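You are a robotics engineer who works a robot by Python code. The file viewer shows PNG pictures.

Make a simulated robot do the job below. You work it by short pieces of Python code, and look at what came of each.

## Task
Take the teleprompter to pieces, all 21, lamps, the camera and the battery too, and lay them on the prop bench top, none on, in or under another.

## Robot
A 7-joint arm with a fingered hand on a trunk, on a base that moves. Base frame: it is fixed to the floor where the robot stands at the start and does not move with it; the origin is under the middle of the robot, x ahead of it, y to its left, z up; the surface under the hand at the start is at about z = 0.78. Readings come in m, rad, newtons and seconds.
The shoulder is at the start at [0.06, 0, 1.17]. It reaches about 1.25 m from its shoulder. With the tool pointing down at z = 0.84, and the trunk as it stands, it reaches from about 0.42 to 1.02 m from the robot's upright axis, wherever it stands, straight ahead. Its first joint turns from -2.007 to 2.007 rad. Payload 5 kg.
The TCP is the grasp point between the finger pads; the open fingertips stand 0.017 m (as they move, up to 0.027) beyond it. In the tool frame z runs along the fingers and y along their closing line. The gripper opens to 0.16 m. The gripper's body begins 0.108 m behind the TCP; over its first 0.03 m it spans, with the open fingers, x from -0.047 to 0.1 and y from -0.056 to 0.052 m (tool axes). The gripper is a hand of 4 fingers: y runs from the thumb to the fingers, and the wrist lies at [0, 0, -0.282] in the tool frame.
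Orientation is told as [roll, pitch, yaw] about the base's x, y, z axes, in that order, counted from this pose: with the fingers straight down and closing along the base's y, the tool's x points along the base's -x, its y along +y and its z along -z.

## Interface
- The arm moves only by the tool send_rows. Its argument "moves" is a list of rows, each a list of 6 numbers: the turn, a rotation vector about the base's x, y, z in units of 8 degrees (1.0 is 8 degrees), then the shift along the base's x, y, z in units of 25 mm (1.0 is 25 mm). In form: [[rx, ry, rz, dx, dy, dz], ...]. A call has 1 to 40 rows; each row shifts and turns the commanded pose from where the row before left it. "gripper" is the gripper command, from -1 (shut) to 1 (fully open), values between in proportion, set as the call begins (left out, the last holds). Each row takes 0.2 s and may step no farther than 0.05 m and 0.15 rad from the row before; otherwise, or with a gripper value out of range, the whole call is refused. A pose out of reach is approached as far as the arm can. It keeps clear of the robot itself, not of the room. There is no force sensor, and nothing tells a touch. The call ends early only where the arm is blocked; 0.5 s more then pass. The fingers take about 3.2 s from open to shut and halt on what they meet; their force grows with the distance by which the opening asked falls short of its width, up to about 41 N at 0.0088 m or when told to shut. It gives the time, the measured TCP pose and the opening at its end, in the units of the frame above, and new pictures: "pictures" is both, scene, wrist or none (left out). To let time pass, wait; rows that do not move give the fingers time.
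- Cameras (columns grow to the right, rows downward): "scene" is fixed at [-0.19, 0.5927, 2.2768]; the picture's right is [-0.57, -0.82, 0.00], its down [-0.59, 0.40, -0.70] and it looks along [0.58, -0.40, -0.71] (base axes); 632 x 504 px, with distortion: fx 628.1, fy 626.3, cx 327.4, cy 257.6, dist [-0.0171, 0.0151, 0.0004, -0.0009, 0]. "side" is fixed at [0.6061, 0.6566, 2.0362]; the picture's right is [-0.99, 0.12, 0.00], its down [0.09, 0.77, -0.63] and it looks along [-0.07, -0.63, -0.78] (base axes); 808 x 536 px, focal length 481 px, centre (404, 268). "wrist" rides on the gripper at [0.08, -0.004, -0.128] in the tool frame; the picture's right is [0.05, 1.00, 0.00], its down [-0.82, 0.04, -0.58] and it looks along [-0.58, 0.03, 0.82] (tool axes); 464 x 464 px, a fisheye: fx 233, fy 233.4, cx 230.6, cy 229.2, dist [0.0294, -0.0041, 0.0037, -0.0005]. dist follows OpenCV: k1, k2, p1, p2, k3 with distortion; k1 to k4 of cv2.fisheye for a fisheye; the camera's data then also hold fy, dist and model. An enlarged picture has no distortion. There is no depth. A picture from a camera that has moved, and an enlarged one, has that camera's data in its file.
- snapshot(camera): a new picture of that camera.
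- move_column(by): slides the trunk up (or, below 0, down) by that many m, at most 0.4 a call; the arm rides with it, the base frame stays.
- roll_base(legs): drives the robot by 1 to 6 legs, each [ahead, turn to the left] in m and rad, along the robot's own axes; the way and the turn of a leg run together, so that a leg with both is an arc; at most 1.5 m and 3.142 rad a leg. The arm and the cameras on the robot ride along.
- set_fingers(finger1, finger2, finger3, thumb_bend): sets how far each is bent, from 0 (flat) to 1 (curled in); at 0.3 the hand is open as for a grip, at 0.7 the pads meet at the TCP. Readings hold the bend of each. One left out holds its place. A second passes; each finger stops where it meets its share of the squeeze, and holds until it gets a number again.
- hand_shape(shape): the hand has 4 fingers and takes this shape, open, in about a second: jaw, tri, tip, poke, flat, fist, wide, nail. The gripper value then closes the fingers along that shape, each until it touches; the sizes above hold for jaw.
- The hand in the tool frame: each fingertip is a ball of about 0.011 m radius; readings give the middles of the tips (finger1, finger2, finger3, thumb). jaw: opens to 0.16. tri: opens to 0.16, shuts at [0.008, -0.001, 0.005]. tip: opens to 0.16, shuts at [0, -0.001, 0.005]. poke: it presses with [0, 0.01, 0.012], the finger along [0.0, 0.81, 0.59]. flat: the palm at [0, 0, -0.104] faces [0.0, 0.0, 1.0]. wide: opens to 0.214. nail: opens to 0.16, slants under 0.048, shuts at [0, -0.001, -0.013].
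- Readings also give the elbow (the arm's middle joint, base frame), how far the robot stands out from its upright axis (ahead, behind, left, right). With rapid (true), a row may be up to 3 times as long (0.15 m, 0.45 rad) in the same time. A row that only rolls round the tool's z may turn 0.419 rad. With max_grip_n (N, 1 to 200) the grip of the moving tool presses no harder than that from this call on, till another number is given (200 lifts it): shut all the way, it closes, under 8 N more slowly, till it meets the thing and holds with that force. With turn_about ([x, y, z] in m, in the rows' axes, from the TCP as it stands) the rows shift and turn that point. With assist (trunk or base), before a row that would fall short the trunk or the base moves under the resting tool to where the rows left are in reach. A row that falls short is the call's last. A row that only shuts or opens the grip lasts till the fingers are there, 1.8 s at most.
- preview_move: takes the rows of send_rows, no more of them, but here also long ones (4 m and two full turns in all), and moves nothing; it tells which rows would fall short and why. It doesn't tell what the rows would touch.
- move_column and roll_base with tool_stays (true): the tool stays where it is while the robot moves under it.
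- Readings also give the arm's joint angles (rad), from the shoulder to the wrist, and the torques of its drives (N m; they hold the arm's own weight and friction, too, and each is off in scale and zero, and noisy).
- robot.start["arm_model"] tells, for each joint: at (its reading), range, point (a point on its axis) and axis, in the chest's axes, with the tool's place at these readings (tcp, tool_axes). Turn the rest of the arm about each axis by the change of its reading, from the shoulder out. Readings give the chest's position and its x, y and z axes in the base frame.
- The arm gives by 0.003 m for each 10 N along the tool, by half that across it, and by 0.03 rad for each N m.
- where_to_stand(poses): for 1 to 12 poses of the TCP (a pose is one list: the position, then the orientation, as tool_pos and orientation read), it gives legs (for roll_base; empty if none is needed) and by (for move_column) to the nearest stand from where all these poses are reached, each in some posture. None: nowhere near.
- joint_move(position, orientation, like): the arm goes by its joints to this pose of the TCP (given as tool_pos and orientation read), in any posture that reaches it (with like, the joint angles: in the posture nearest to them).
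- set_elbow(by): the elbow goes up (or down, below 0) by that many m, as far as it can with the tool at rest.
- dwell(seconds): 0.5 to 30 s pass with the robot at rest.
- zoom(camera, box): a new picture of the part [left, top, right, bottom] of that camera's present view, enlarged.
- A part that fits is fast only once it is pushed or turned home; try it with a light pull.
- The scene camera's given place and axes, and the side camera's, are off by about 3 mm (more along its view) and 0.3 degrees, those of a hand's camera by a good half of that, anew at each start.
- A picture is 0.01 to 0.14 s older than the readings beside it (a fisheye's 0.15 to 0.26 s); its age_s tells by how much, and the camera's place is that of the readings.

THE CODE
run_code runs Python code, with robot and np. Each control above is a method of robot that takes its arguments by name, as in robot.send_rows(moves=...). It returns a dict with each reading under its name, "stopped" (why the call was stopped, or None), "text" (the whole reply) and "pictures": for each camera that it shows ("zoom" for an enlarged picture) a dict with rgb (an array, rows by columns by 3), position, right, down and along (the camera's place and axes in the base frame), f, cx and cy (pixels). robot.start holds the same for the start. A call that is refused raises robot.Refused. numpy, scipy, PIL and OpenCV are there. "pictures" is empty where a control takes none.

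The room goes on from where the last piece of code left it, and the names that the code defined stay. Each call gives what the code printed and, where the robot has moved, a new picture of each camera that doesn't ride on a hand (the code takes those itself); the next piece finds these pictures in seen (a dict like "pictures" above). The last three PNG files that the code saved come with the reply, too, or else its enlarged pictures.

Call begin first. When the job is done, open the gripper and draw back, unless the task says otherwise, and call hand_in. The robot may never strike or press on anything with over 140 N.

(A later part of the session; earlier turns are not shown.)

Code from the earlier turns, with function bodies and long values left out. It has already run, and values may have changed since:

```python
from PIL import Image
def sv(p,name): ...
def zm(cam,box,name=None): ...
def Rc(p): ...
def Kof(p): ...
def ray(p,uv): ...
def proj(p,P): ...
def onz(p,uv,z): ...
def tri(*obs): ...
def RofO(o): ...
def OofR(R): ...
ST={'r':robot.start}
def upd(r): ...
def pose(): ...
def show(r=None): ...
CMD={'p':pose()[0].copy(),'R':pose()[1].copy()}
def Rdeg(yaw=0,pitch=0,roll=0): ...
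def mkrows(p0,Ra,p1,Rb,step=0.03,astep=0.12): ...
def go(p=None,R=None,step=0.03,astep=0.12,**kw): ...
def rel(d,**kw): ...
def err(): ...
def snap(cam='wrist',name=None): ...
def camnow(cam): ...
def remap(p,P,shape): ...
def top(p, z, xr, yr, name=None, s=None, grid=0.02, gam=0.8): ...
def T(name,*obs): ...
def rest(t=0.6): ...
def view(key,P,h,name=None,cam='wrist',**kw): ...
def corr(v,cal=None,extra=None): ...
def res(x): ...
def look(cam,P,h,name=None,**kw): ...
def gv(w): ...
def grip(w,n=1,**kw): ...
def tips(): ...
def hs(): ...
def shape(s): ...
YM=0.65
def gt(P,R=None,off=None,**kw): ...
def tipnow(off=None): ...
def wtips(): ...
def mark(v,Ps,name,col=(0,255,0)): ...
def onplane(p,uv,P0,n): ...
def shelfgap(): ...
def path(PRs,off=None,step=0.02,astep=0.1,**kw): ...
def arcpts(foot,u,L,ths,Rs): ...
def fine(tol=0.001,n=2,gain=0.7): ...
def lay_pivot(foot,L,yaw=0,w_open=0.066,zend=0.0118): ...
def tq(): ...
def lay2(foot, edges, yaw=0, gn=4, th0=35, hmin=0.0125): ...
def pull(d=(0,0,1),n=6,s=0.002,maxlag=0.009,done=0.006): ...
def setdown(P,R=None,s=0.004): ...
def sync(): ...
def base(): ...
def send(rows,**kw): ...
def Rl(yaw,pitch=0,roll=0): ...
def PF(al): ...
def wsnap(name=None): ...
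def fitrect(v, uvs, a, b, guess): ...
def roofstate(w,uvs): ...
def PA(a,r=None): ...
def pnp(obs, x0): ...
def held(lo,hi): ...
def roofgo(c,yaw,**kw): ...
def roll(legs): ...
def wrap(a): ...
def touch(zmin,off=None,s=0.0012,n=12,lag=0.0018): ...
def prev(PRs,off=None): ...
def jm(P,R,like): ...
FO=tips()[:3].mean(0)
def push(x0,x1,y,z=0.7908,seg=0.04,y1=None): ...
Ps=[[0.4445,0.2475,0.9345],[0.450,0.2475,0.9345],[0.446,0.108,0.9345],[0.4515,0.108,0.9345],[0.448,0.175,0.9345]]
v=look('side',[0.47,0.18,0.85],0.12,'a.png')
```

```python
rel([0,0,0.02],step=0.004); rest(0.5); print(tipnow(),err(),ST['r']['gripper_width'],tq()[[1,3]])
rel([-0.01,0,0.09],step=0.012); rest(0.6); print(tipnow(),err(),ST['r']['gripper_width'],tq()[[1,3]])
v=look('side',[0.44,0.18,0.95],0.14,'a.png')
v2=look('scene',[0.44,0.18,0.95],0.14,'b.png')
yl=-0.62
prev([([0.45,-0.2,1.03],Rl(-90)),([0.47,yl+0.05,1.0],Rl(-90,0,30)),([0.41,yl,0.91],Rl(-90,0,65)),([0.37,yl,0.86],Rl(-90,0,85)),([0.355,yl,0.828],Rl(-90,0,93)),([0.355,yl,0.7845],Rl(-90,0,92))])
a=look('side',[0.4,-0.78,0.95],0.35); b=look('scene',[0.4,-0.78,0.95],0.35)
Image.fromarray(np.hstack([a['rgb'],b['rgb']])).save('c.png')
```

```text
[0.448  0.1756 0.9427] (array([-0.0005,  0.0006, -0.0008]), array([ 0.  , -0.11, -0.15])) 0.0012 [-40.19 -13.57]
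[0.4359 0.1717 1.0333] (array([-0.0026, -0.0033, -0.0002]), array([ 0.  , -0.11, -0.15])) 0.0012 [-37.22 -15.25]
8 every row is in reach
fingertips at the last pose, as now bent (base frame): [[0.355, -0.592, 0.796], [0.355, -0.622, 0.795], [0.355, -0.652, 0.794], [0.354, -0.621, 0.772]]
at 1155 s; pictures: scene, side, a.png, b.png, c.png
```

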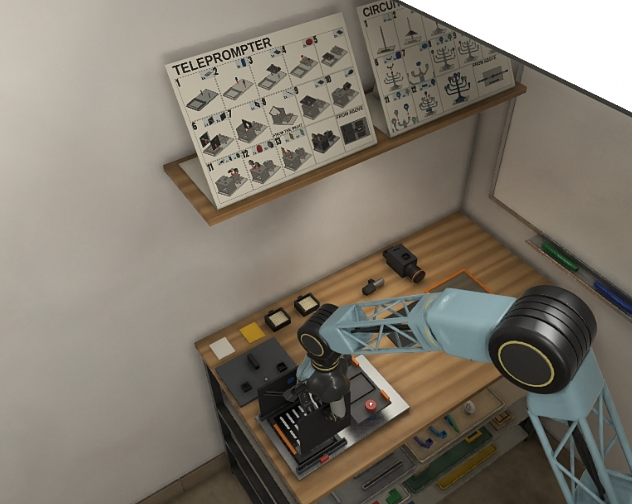

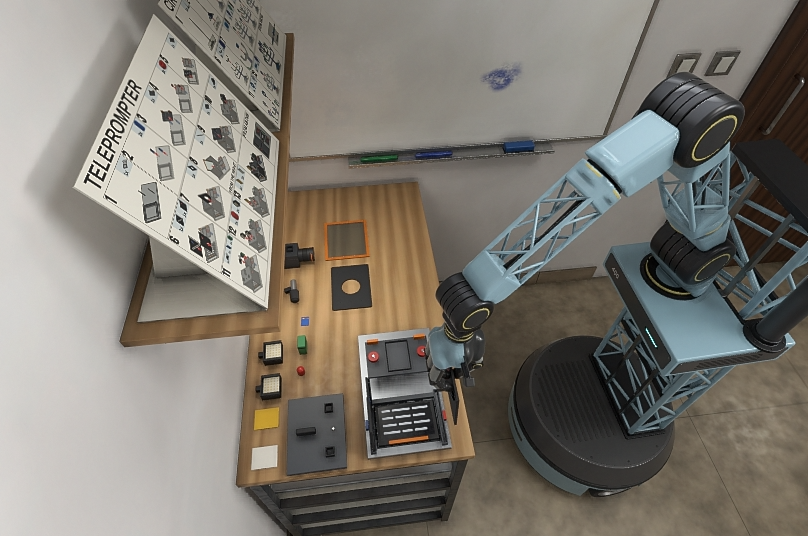

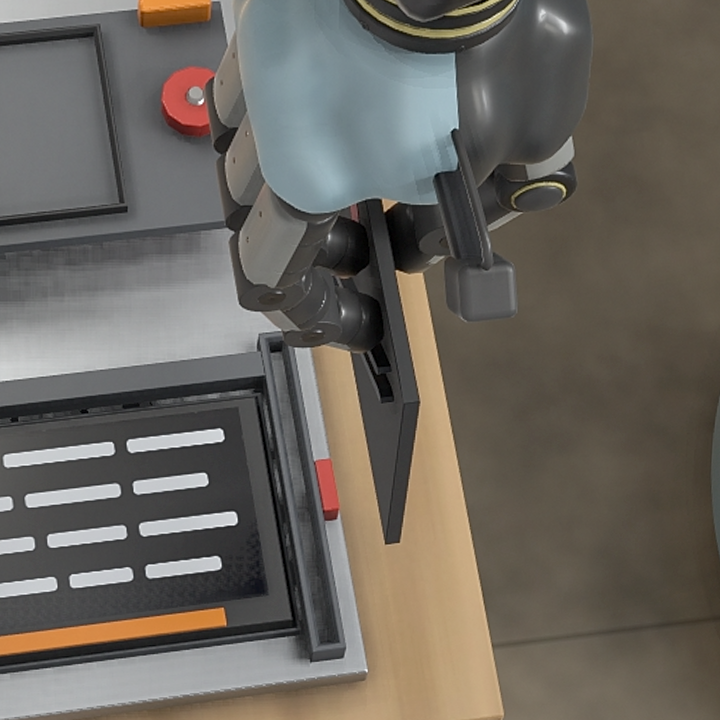

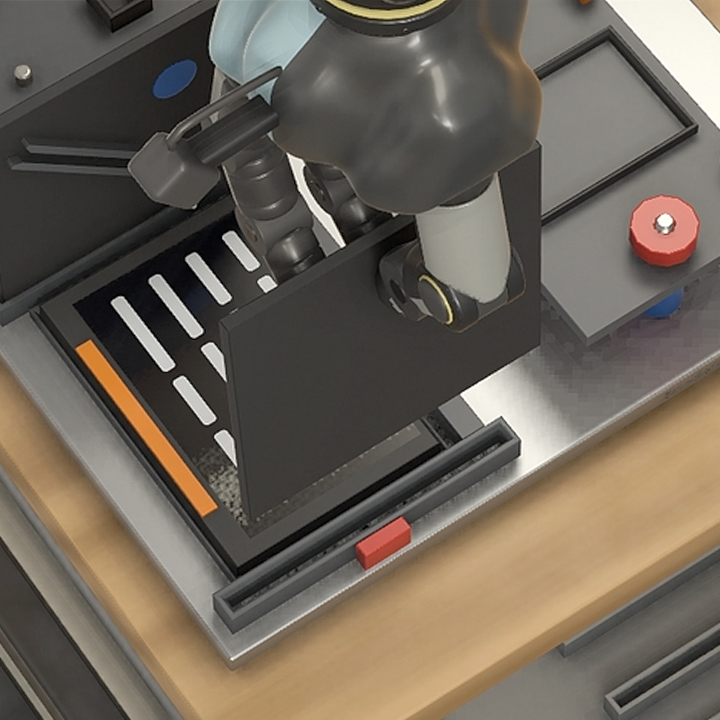

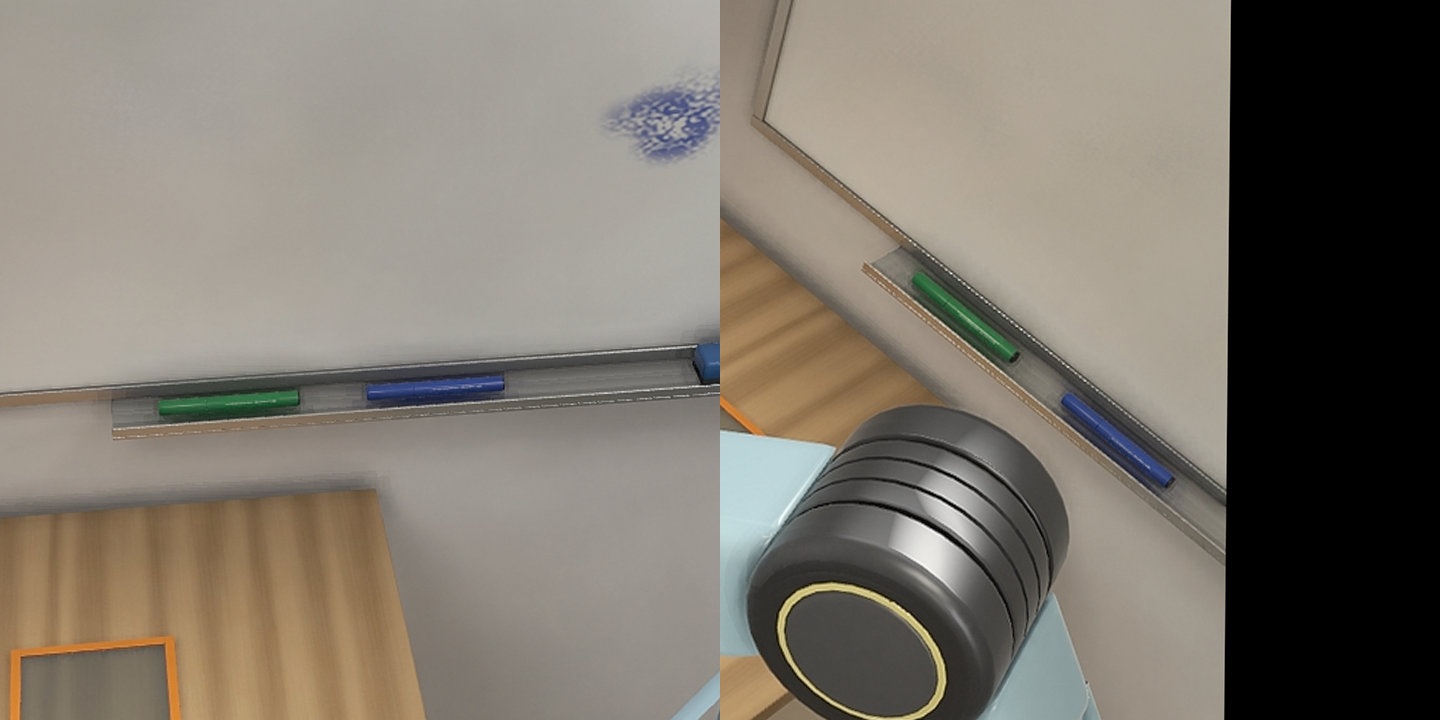

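```python
T('tray front corner',(a,(113,430)),(b,(863-720,264)))
T('marker',(a,(503,384)),(b,(1170-720,482)))
yl=-0.61
path([([0.45,-0.2,1.03],Rl(-90)),([0.47,-0.50,1.0],Rl(-90,0,30))],step=0.025,astep=0.07)
rest(0.5); print(ST['r']['gripper_width']); show()
path([([0.41,-0.56,0.91],Rl(-90,0,65)),([0.37,-0.58,0.86],Rl(-90,0,85))],step=0.015,astep=0.06)
rest(0.6); show(); print(wtips(),ST['r']['elbow'])
v=look('side',[0.40,-0.58,0.85],0.15,'a.png')
v2=look('scene',[0.40,-0.58,0.85],0.15,'b.png')
w=wsnap('c.png')
```

```text
tray front corner [ 0.6361 -0.7223  0.9248] [0.0009, 0.0009]
marker [ 0.2567 -0.7543  0.9233] [0.0006, 0.0006]
0.0012
t 1161.8 pos [ 0.464  -0.5035  1.0062] ori [ 29.9  -0.1 -90. ] w 0.0012 stop None q [ 1.03  0.66  0.32  1.7   0.38  0.45 -1.1 ]
t 1169.0 pos [ 0.364  -0.5821  0.863 ] ori [ 85.1   0.3 -90.1] w 0.0012 stop None q [ 0.9   1.2  -0.34  1.77  2.18  1.64 -2.8 ]
[[ 0.3708 -0.5526  0.872 ]
 [ 0.3714 -0.5828  0.873 ]
 [ 0.3706 -0.6118  0.8718]
 [ 0.3673 -0.5817  0.8504]] [0.1225, -0.3966, 1.3111]
at 1169 s; pictures: scene, side, a.png, b.png, c.png
```

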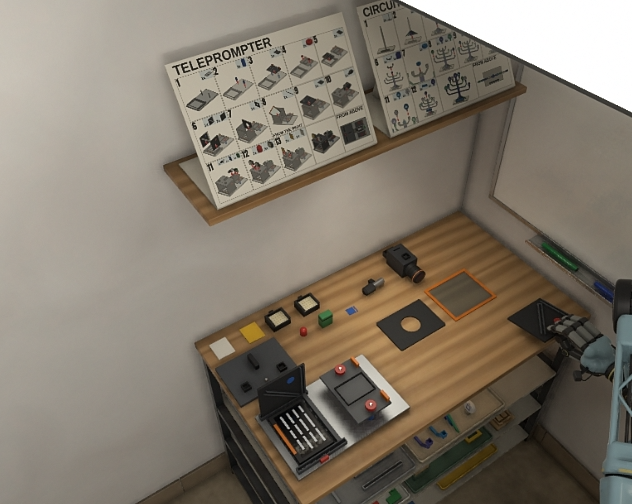

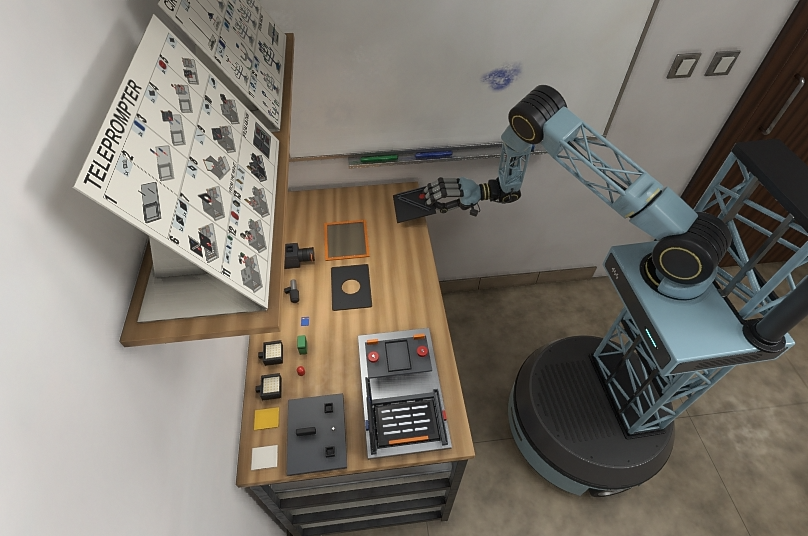

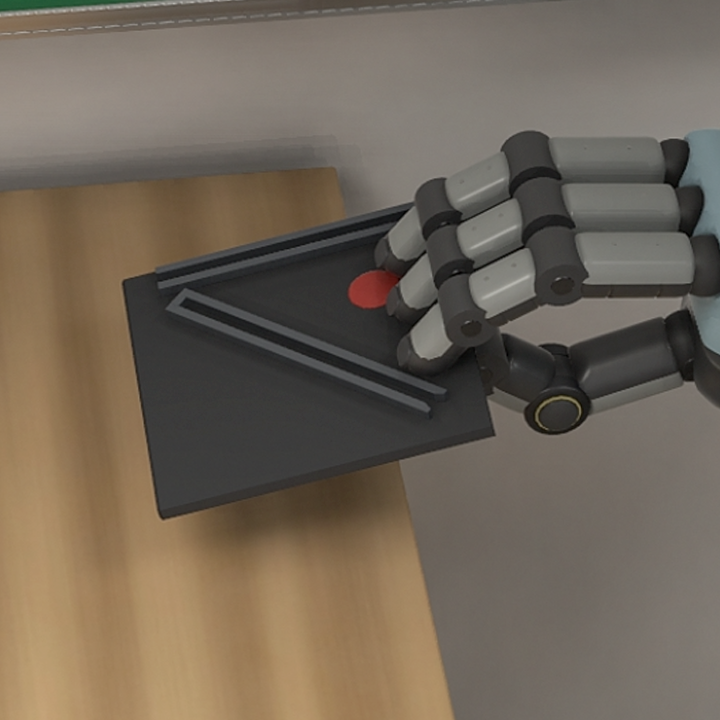

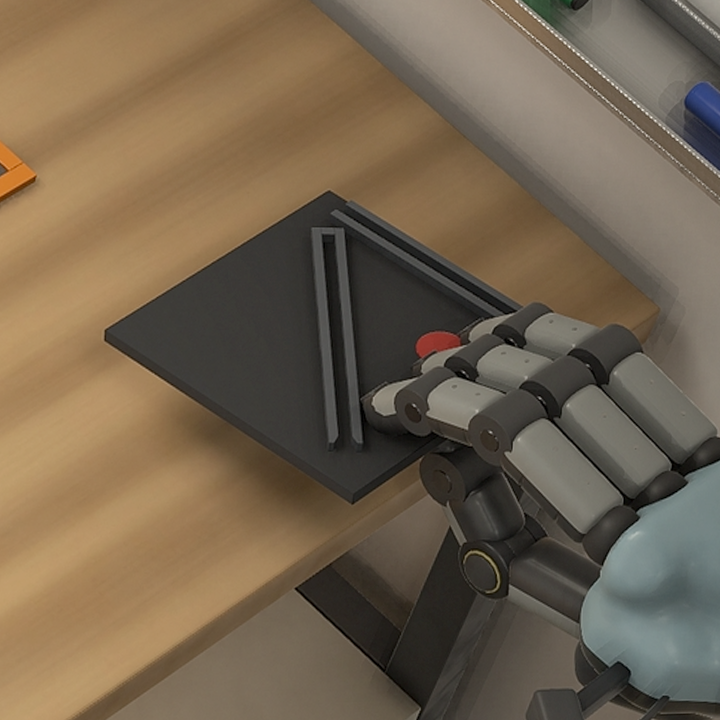

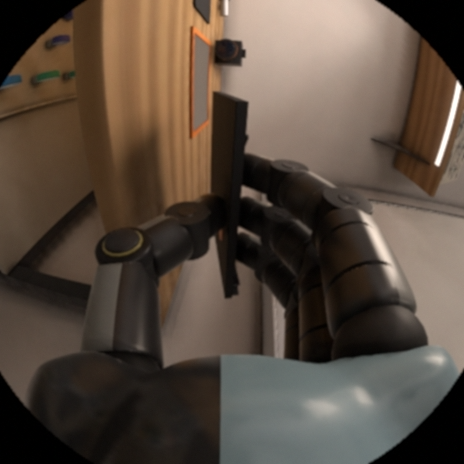

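```python
T('far -y',(v,(122,281)),(v2,(330,191))); T('far +y',(v,(160,508)),(v2,(104,331))); T('near +y',(v,(494,426)),(v2,(354,493)))
print([j['range'] for j in robot.start['arm_model']['joints']] if 'joints' in robot.start['arm_model'] else robot.start['arm_model'])
prev([([0.355,yl,0.828],Rl(-90,0,93)),([0.355,yl,0.7845],Rl(-90,0,92)),([0.295,yl,0.7845],Rl(-90,0,92))])
```

```text
far -y [ 0.4864 -0.6556  0.8302] [0.0003, 0.0003]
far +y [ 0.4853 -0.5117  0.8353] [0.0007, 0.0007]
near +y [ 0.3499 -0.5128  0.8666] [0.0002, 0.0002]
{'at': [0.11118, 0.24714, 0.2803, 1.86576, -0.08011, 1.03917, -1.36904], 'range': [[-1.95477, 1.95477], [-0.31416, 2.70526], [-2.56563, 2.56563], [0.03491, 2.56563], [-2.86234, 2.86234], [-2.00713, 2.00713], [-3.00197, 3.00197]], 'point': [[0.0599, -0.0001, -0.0999], [0.0599, -0.0001, 0.0001], [0.0963, -0.0042, 0.1453], [0.2226, -0.0063, 0.474], [0.3692, 0.0201, 0.4364], [0.6339, 0.0741, 0.2776], [0.634, 0.074, 0.2076]], 'axis': [[0.0001, 0.0001, -1.0], [0.111, 0.9938, 0.0001], [0.243, -0.0272, 0.9696], [-0.16, 0.9848, 0.0678], [0.8448, 0.1721, -0.5066], [-0.2003, 0.9797, -0.0012], [0.0006, -0.0011, -1.0]], 'slides': [False, False, False, False, False, False, False], 'tcp': [0.6341, 0.0738, -0.0041], 'tool_axes': [[-1.0, 0.0, -0.0006], [0.0, 1.0, -0.0011], [0.0006, -0.0011, -1.0]]}
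3 every row is in reach
fingertips at the last pose, as now bent (base frame): [[0.294, -0.582, 0.796], [0.294, -0.612, 0.797], [0.294, -0.642, 0.796], [0.292, -0.611, 0.774]]
at 1169 s; pictures: scene, side
```

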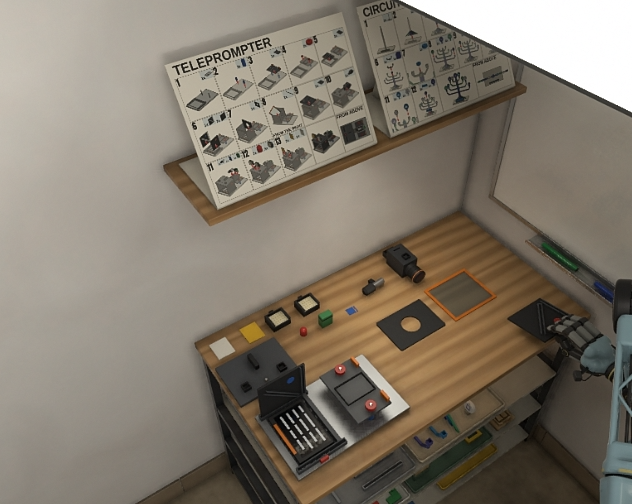

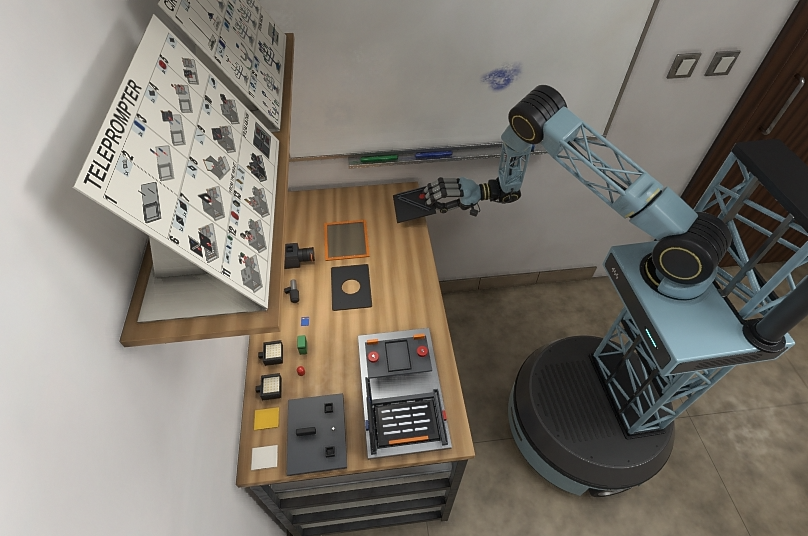

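```python
path([([0.355,yl,0.828],Rl(-90,0,93))],step=0.012,astep=0.05); fine(); show(); print(tipnow(),wtips(),ST['r']['elbow'])
path([([0.355,yl,0.80],Rl(-90,0,93))],step=0.006,astep=0.05); rest(0.5); print(tipnow(),err(),tq())
path([([0.355,yl,0.788],Rl(-90,0,92))],step=0.003,astep=0.05); rest(0.5); print(tipnow(),err(),tq())
dz=0.7845-tipnow()[2]; rel([0,0,dz],step=0.002); rest(0.5); print(tipnow(),err(),tq()); show()
v=look('side',[0.40,yl,0.79],0.15,'a.png')
v2=look('scene',[0.40,yl,0.79],0.15,'b.png')
w=wsnap('c.png')
```

```text
t 1172.9 pos [ 0.3503 -0.6089  0.8289] ori [ 93.2  -0.1 -90.2] w 0.0012 stop None q [ 0.98  1.34 -0.29  1.62  2.19  1.75 -2.82]
[ 0.3553 -0.6089  0.8282] [[ 0.3559 -0.5793  0.8386]
 [ 0.3562 -0.6095  0.8398]
 [ 0.3556 -0.6385  0.8387]
 [ 0.3554 -0.6086  0.8169]] [0.1048, -0.4318, 1.2398]
[ 0.3544 -0.6107  0.8017] (array([-0.0006, -0.0007,  0.0017]), array([-0.06, -0.22, -0.18])) [  0.92 -50.07  -3.73  -7.41   0.68   2.01   0.06]
[ 0.3562 -0.6094  0.7879] (array([ 0.0012,  0.0006, -0.0001]), array([-0.  , -0.07, -0.13])) [  0.77 -48.71  -3.52  -7.09   0.61   1.78   0.1 ]
[ 0.3571 -0.6092  0.7843] (array([ 0.0021,  0.0008, -0.0003]), array([-0.  , -0.07, -0.13])) [  0.84 -48.94  -4.    -6.71   0.5    1.75   0.1 ]
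t 1178.2 pos [ 0.3521 -0.6092  0.7851] ori [ 92.1   0.  -90.1] w 0.0011 stop None q [ 0.98  1.42 -0.29  1.55  2.21  1.74 -2.83]
at 1178 s; pictures: scene, side, a.png, b.png, c.png
```

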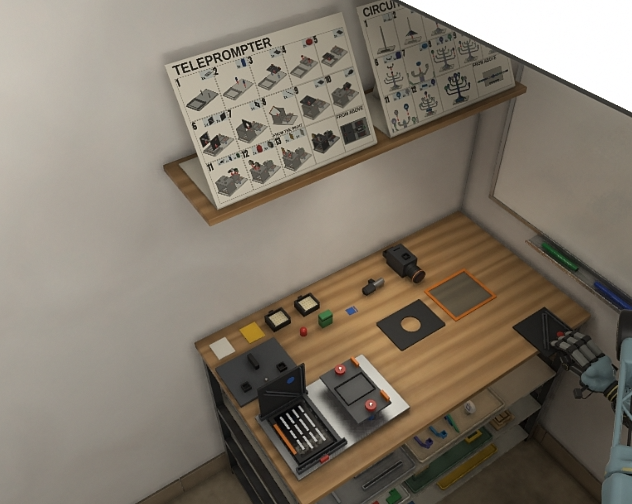

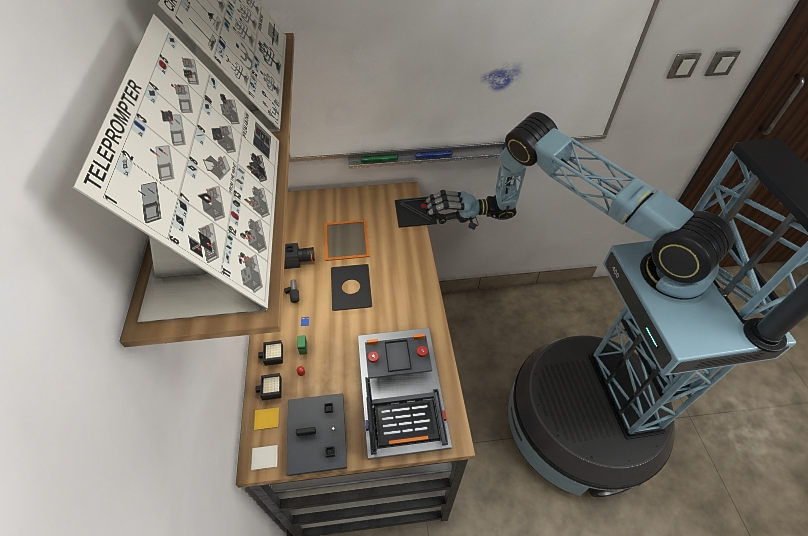

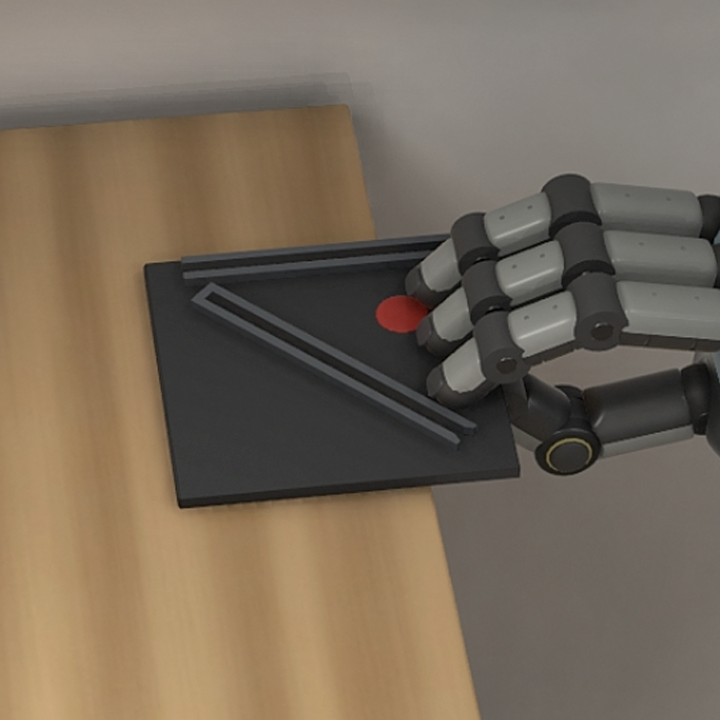

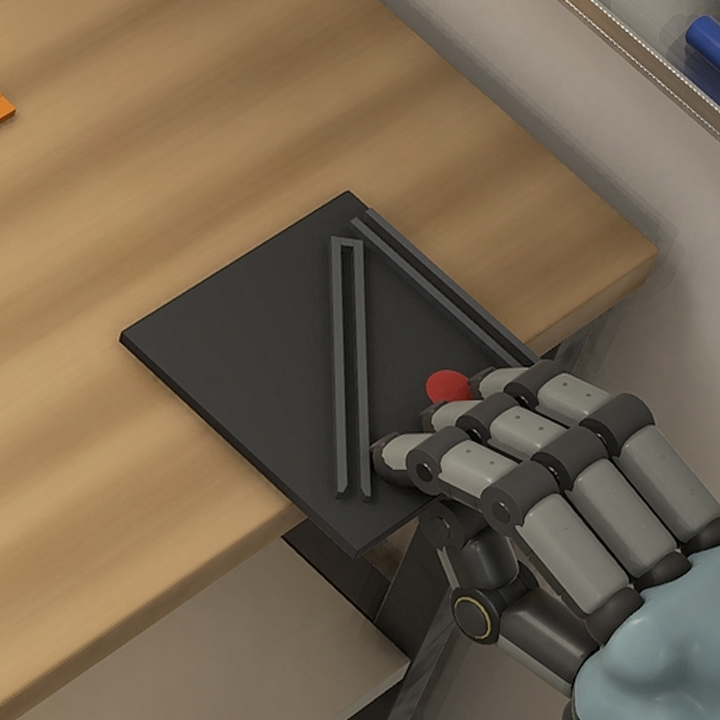

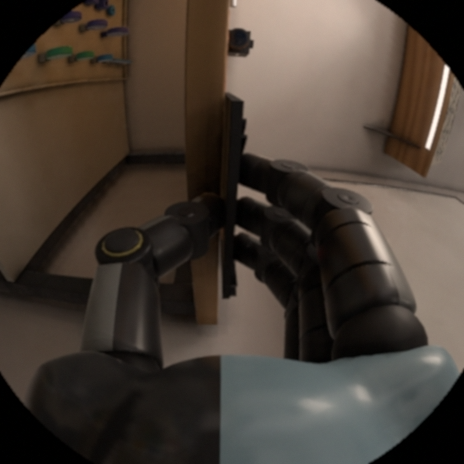

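```python
send([[0]*6]*2,max_grip_n=6); rest(0.5)
grip(0.008,n=2); grip(0.03,n=2); rest(0.5); print(wtips())
rel([-0.06,0,0],step=0.012); rest(0.5)
v=look('side',[0.40,yl,0.79],0.15)
top(v,0.785,(0.28,0.60),(-0.78,-0.46),'a.png')
prev([([0.29,-0.55,0.87],Rl(-90,0,85)),([0.30,-0.50,0.95],Rl(-90,0,60)),([0.30,-0.45,1.0],Rl(-90,0,30)),([0.27,-0.42,1.02],Rl(-90,0,-3))])
path([([0.29,-0.55,0.87],Rl(-90,0,85)),([0.30,-0.48,0.97],Rl(-90,0,60))],step=0.025)
show(); print(ST['r']['elbow'])
```

```text
[[ 0.3572 -0.5796  0.8113]
 [ 0.3572 -0.6093  0.8095]
 [ 0.3582 -0.639   0.8104]
 [ 0.3566 -0.6094  0.7571]]
4 every row is in reach
fingertips at the last pose, as now bent (base frame): [[0.298, -0.389, 1.017], [0.297, -0.419, 1.017], [0.297, -0.449, 1.016], [0.244, -0.419, 1.022]]
t 1187.3 pos [ 0.2959 -0.4821  0.9707] ori [ 60.1   0.1 -90.3] w 0.0291 stop None q [ 0.62  0.75 -0.62  2.2   1.95  1.29 -2.67]
[0.113, -0.2443, 1.5043]
at 1187 s; pictures: scene, side, a.png
```

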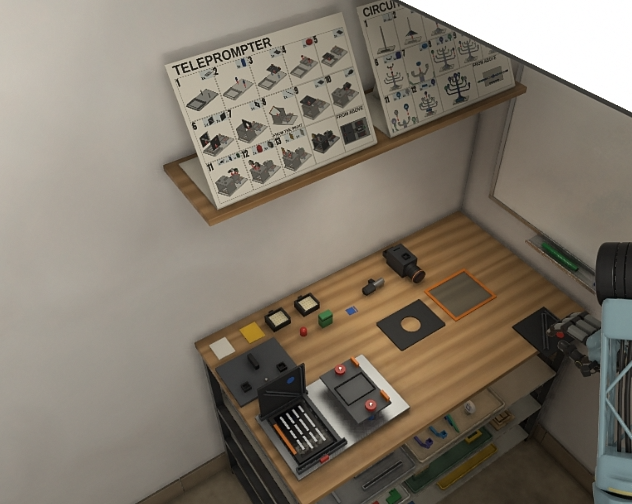

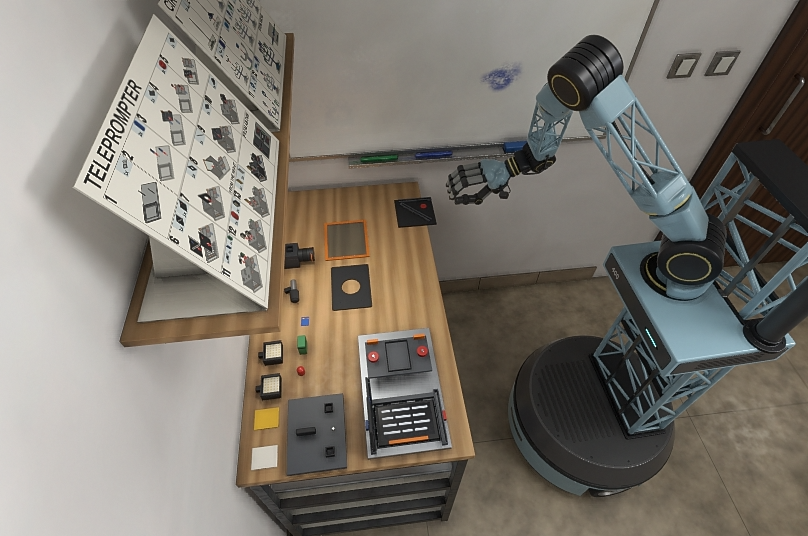

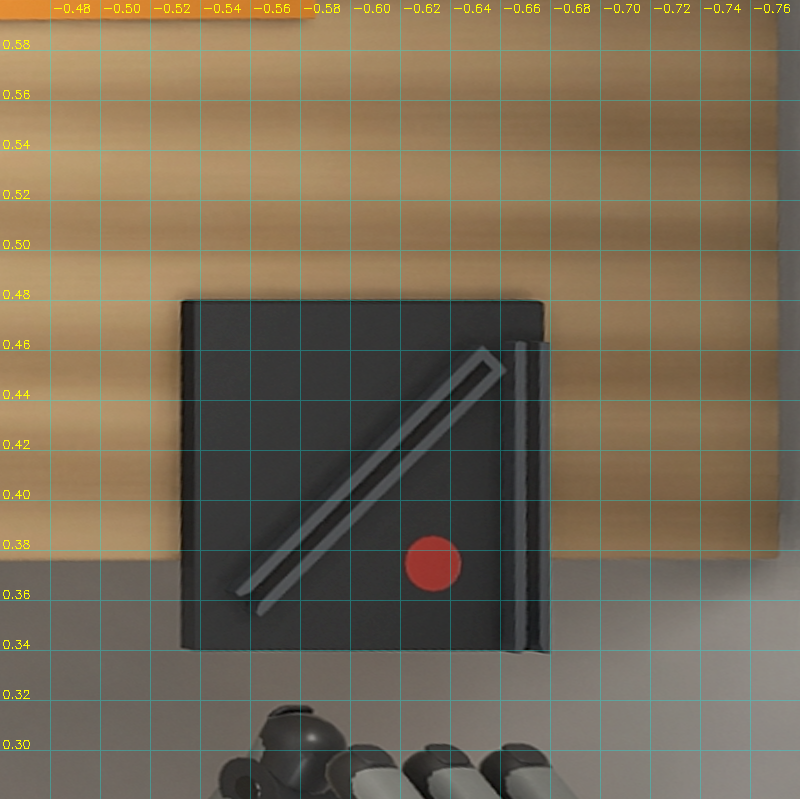

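```python
path([([0.30,-0.43,1.0],Rl(-90,0,30)),([0.27,-0.40,1.02],Rl(-90,0,-3))],step=0.025)
show(); print(ST['r']['elbow'])
jm([0.27,-0.42,1.02],Rl(-90,0,-3),[0.7,0.45,0,1.9,0,0.8,-0.7])
grip(0.15,n=2); rest(1.5)
def nudge(yc,xend):
    gt([0.312,yc,0.87],Rl(-90,0,-3),off=FO); gt([0.312,yc,0.79],off=FO,step=0.012); rest(0.5)
    rel([0,0,0.787-tipnow(FO)[2]]); rest(0.5); print(wtips(),ST['r']['gripper_width'])
    for x in (0.328,0.343,0.357):
        rel([x-(CMD['p']+CMD['R']@FO)[0],0,0],step=0.005); rest(0.5); print(tipnow(FO),err()[0])
    rel([-0.005,0,0]); rel([0,0,0.022],step=0.012); rest(0.5)
    push(0.352,xend,yc); rest(0.5)
nudge(-0.609,0.402)
v=look('side',[0.55,-0.5,0.78],0.35)
top(v,0.785,(0.34,0.97),(-0.80,-0.10),'c.png',grid=0.05)
```

```text
t 1190.8 pos [ 0.2725 -0.3991  1.0249] ori [ -3.   -0.3 -90.1] w 0.0291 stop None q [-0.1   0.71 -1.11  1.94  0.71  1.   -1.3 ]
[0.1667, -0.0142, 1.5316]
t 1195.0 pos [ 0.271  -0.4201  1.0246] ori [ -3.    0.2 -90.1] w 0.0291 stop None q [ 0.7   0.44 -0.05  1.91 -0.01  0.84 -0.7 ]
[0.0193, -0.1789, 1.5959]
[[ 0.313  -0.5816  0.7882]
 [ 0.3128 -0.6107  0.7887]
 [ 0.3128 -0.6412  0.7889]
 [ 0.1391 -0.6097  0.7993]] 0.1504
[ 0.3281 -0.6089  0.7883] [0.0001 0.0004 0.0011]
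[ 0.3449 -0.6102  0.7872] [ 0.0019 -0.0009 -0.    ]
[ 0.3591 -0.6089  0.7875] [0.0021 0.0004 0.0003]
[[ 0.3767 -0.6097  0.7932 -0.0003  0.0021]
 [ 0.4027 -0.608   0.7909  0.0007  0.0015]]
at 1221 s; pictures: scene, side, c.png
```

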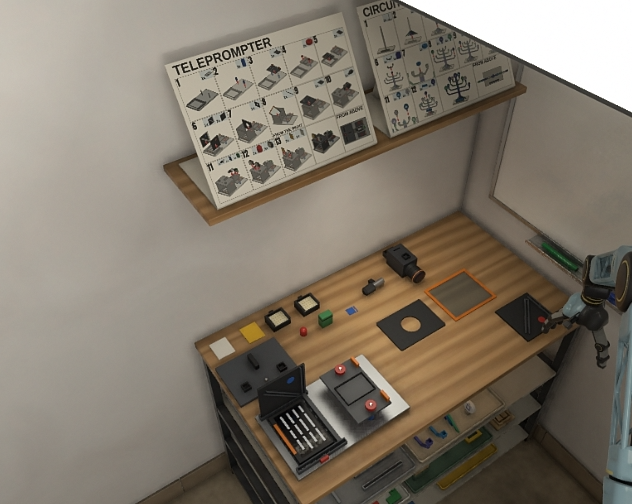

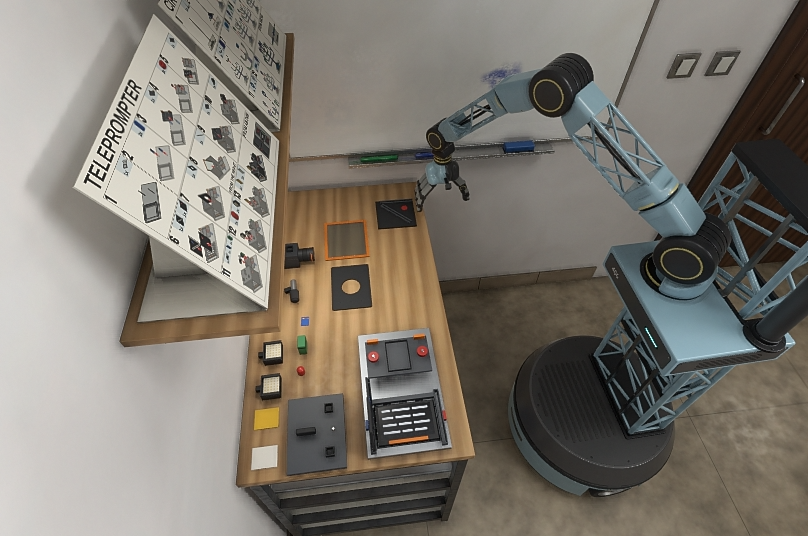

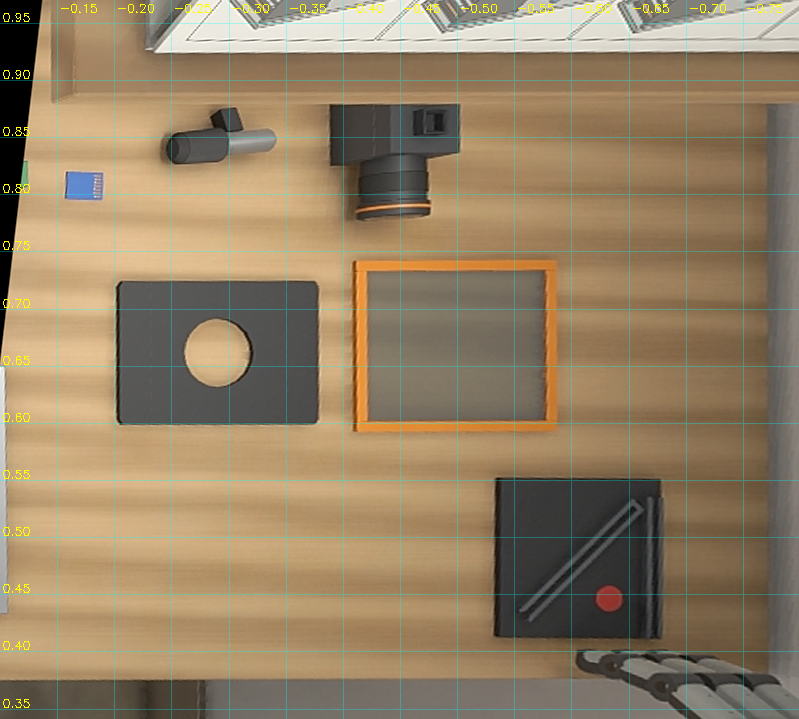

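```python
gt([0.40,-0.50,0.99],Rl(-90),step=0.03)
grip(0.04,max_grip_n=30)
PRs=[([0.50,-0.2,1.01],Rl(-20)),([0.58,0.05,1.01],Rl(50)),([0.6305,0.175,1.0],Rl(90+YM)),([0.6305,0.175,0.9175],Rl(90+YM))]
prev(PRs)
path(PRs[:3],step=0.03,astep=0.12)
gt([0.6305,0.175,0.975]); fine()
show(); print(wtips())
Ps=[[0.627,0.2495,0.9345],[0.6325,0.2495,0.9345],[0.6286,0.110,0.9345],[0.634,0.110,0.9345],[0.6305,0.175,0.9345]]
v=look('wrist',[0.6305,0.165,0.9345],0.10)
mark(v,Ps,'a.png')
v=look('side',[0.6305,0.175,0.9345],0.10)
mark(v,Ps,'b.png')
```

```text
6 every row is in reach
fingertips at the last pose, as now bent (base frame): [[0.6, 0.145, 0.917], [0.6, 0.175, 0.917], [0.599, 0.205, 0.917], [0.661, 0.175, 0.919]]
t 1235.1 pos [0.6303 0.1746 0.9796] ori [-0.2  0.  90.7] w 0.0391 stop None q [ 0.16  0.97  0.68  1.23 -0.61  1.14 -2.56]
[[0.5997 0.1441 0.9745]
 [0.5995 0.1734 0.9733]
 [0.6006 0.2048 0.9725]
 [0.6624 0.1745 0.9752]]
at 1235 s; pictures: scene, side, a.png, b.png
```

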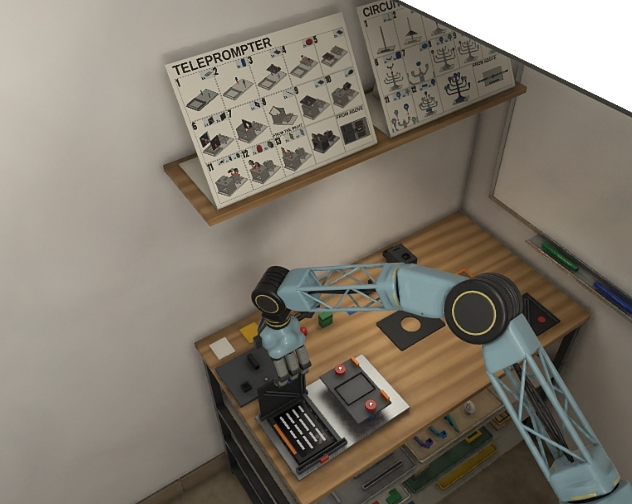

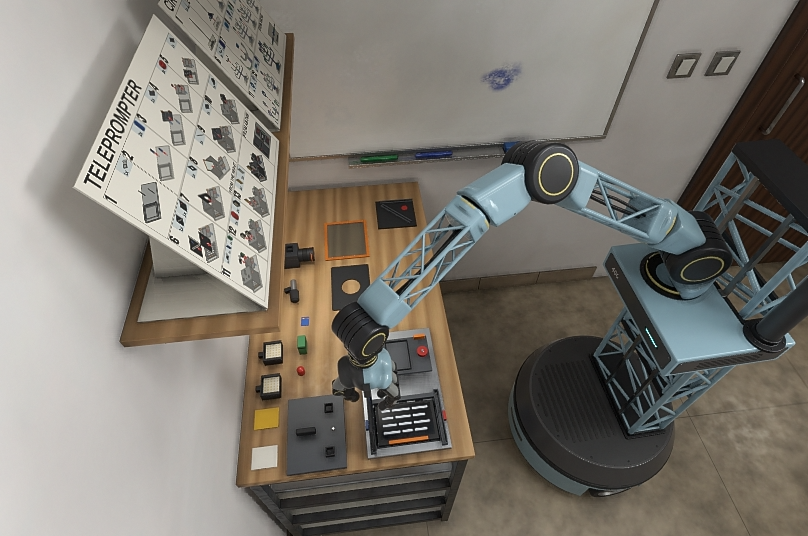

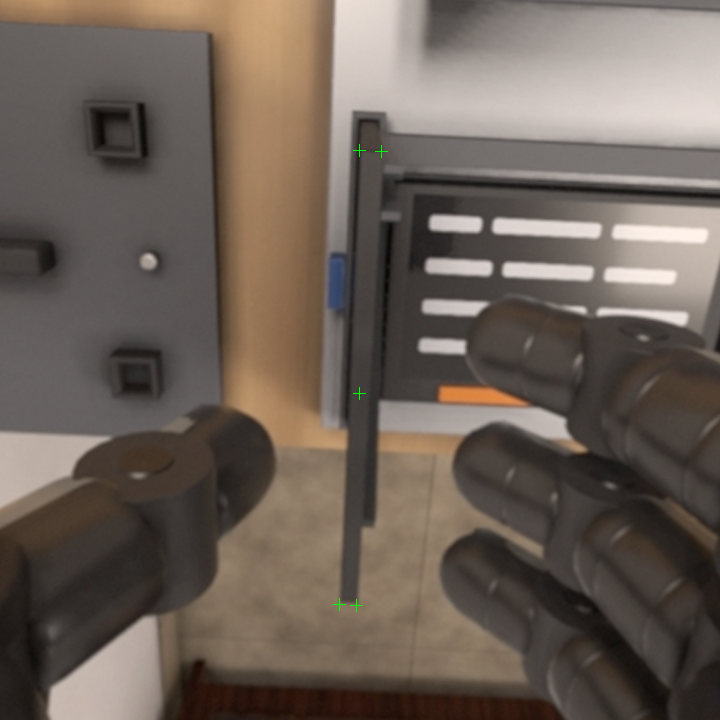

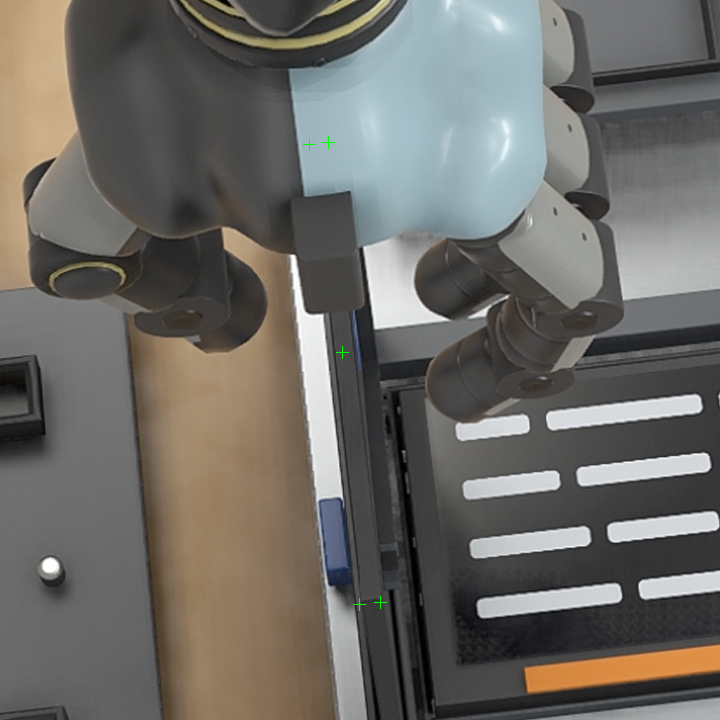

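```python
gt([0.630,0.176,0.9175],step=0.012); fine()
print(tipnow(),wtips())
grip(0.016,n=2); grip(0.008,n=2); rest(0.5); print(ST['r']['gripper_width'],err())
grip(0.002,n=2); rest(0.5); print(ST['r']['gripper_width'],err())
send([[0]*6]*2,gripper=-1,max_grip_n=30); rest(0.6); print(ST['r']['gripper_width'],err(),wtips(),tq())
v0=look('scene',[0.60,0.18,0.84],0.12,'c.png')
mv=pull(n=6)
rest(0.5)
v=look('side',[0.62,0.18,0.85],0.12,'a.png')
v2=look('scene',[0.60,0.18,0.84],0.12,'b.png')
```

```text
[0.6294 0.1759 0.9176] [[0.5978 0.1454 0.9175]
 [0.5976 0.1747 0.9163]
 [0.5987 0.2061 0.9155]
 [0.6605 0.1758 0.9182]]
0.0086 (array([-0.0006, -0.0001,  0.    ]), array([ 0.  , -0.23,  0.05]))
0.0052 (array([-0.0012, -0.0007,  0.0012]), array([-0.06, -0.12,  0.05]))
0.0052 (array([-0.0012, -0.0006,  0.0012]), array([-0.06, -0.12,  0.05])) [[0.6177 0.1454 0.9187]
 [0.6168 0.1746 0.9189]
 [0.6166 0.2054 0.9185]
 [0.6401 0.1759 0.9207]] [  0.81 -51.44   9.72 -13.72  -0.16  -0.41   0.09]
moved 0.0008 lag 0.0012 w 0.0052 [-50.78 -14.35]
moved 0.0035 lag 0.0005 w 0.0052 [-50.8  -14.18]
moved 0.0049 lag 0.0011 w 0.0051 [-50.36 -13.95]
moved 0.0069 lag 0.0011 w 0.0050 [-50.74 -13.71]
at 1249 s; pictures: scene, side, c.png, a.png, b.png
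```

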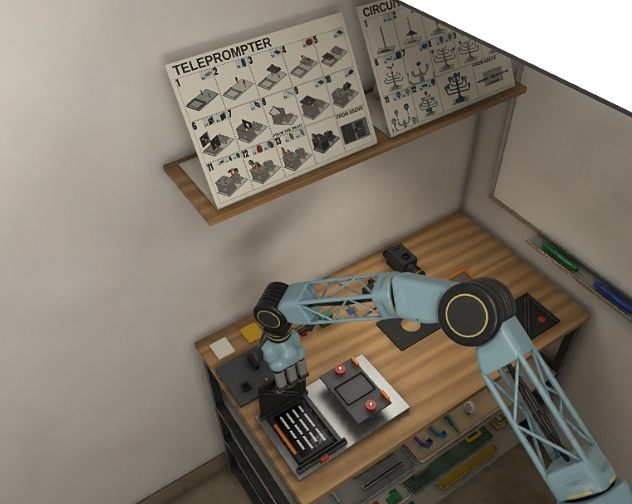

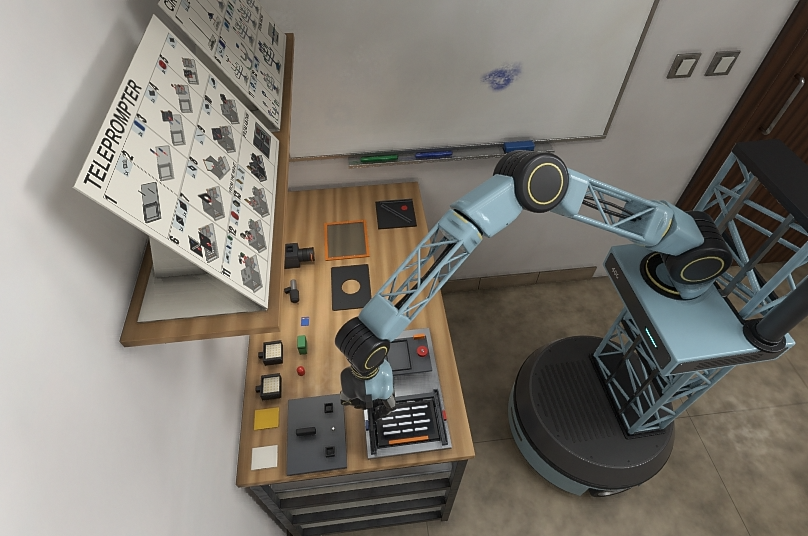

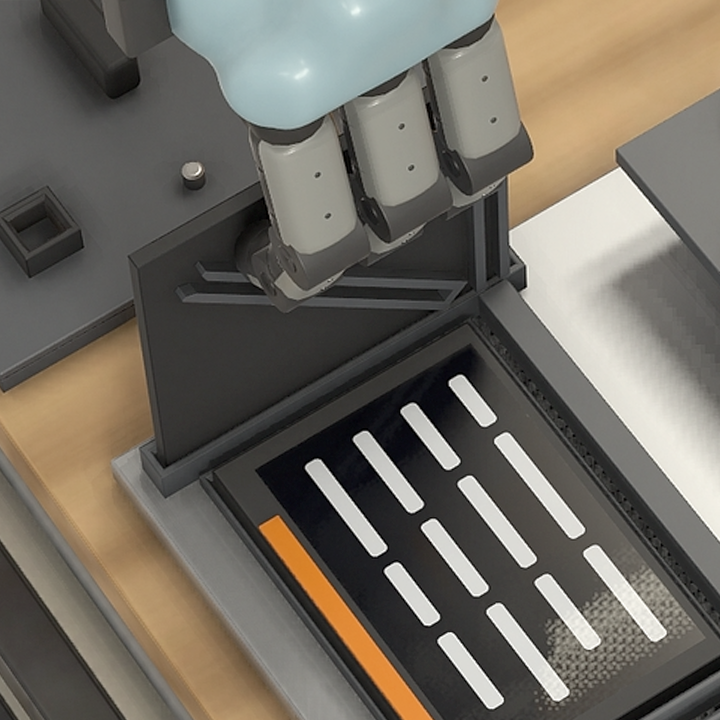

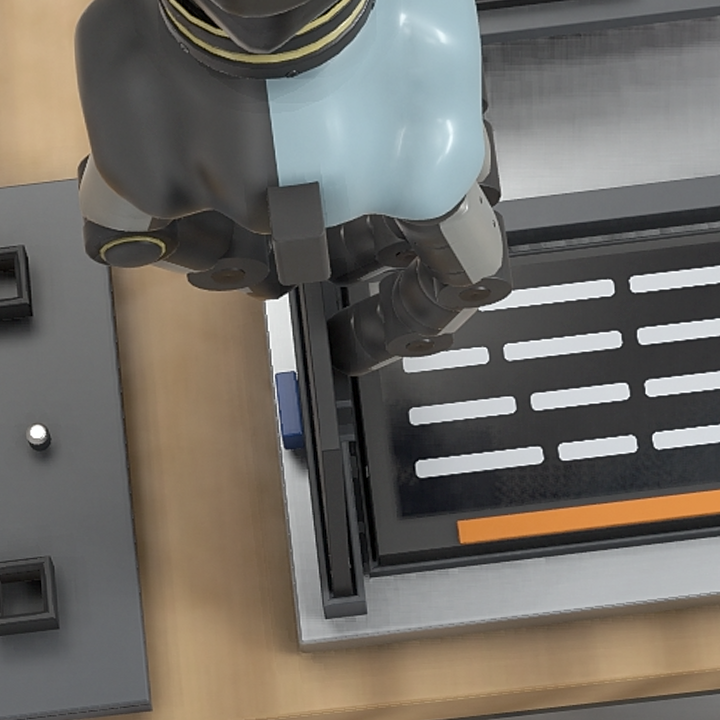

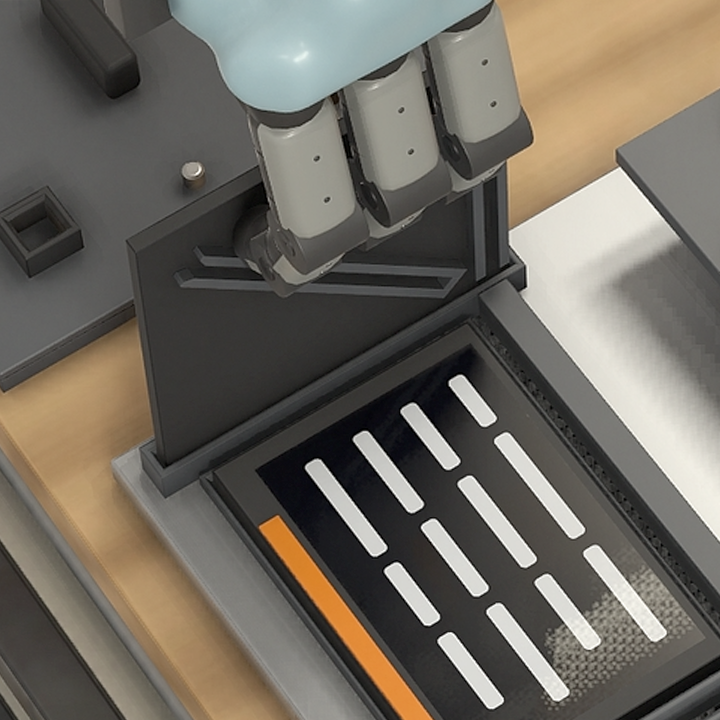

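```python
rel([0,0,0.02],step=0.004); rest(0.5); print(tipnow(),err(),ST['r']['gripper_width'],tq()[[1,3]])
rel([-0.01,0,0.09],step=0.012); rest(0.6); print(tipnow(),err(),ST['r']['gripper_width'],tq()[[1,3]])
w=wsnap('c.png')
yl=-0.44
PRs=[([0.55,-0.05,1.035],Rl(45)),([0.50,-0.25,1.02],Rl(-20)),([0.49,-0.35,0.98],Rl(-90)),([0.47,yl+0.03,0.96],Rl(-90,0,30))]
prev(PRs+[([0.41,yl,0.91],Rl(-90,0,65)),([0.37,yl,0.86],Rl(-90,0,85)),([0.355,yl,0.828],Rl(-90,0,93)),([0.355,yl,0.7845],Rl(-90,0,92))])
path(PRs,step=0.02,astep=0.08); rest(0.6); show(); print(wtips())
w=wsnap('a.png')
v2=look('scene',[0.49,yl+0.03,0.92],0.15,'b.png')
```

```text
[0.63   0.1759 0.9469] (array([-0.    , -0.0001,  0.0014]), array([ 0.  , -0.23,  0.05])) 0.0049 [-50.25 -14.1 ]
[0.6199 0.1778 1.0336] (array([-0.0001,  0.0018, -0.0019]), array([ 0.  , -0.23,  0.05])) 0.0049 [-48.52 -14.72]
10 every row is in reach
fingertips at the last pose, as now bent (base frame): [[0.354, -0.411, 0.796], [0.354, -0.441, 0.796], [0.355, -0.471, 0.796], [0.352, -0.441, 0.773]]
t 1265.3 pos [ 0.4658 -0.4099  0.9645] ori [ 30.   -0.1 -90. ] w 0.0044 stop None q [ 1.03  0.65  0.43  1.88  0.29  0.25 -0.96]
[[ 0.4774 -0.38    0.9654]
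 [ 0.4777 -0.4092  0.9658]
 [ 0.4784 -0.4394  0.9651]
 [ 0.4567 -0.4103  0.9557]]
at 1265 s; pictures: scene, side, c.png, a.png, b.png
```

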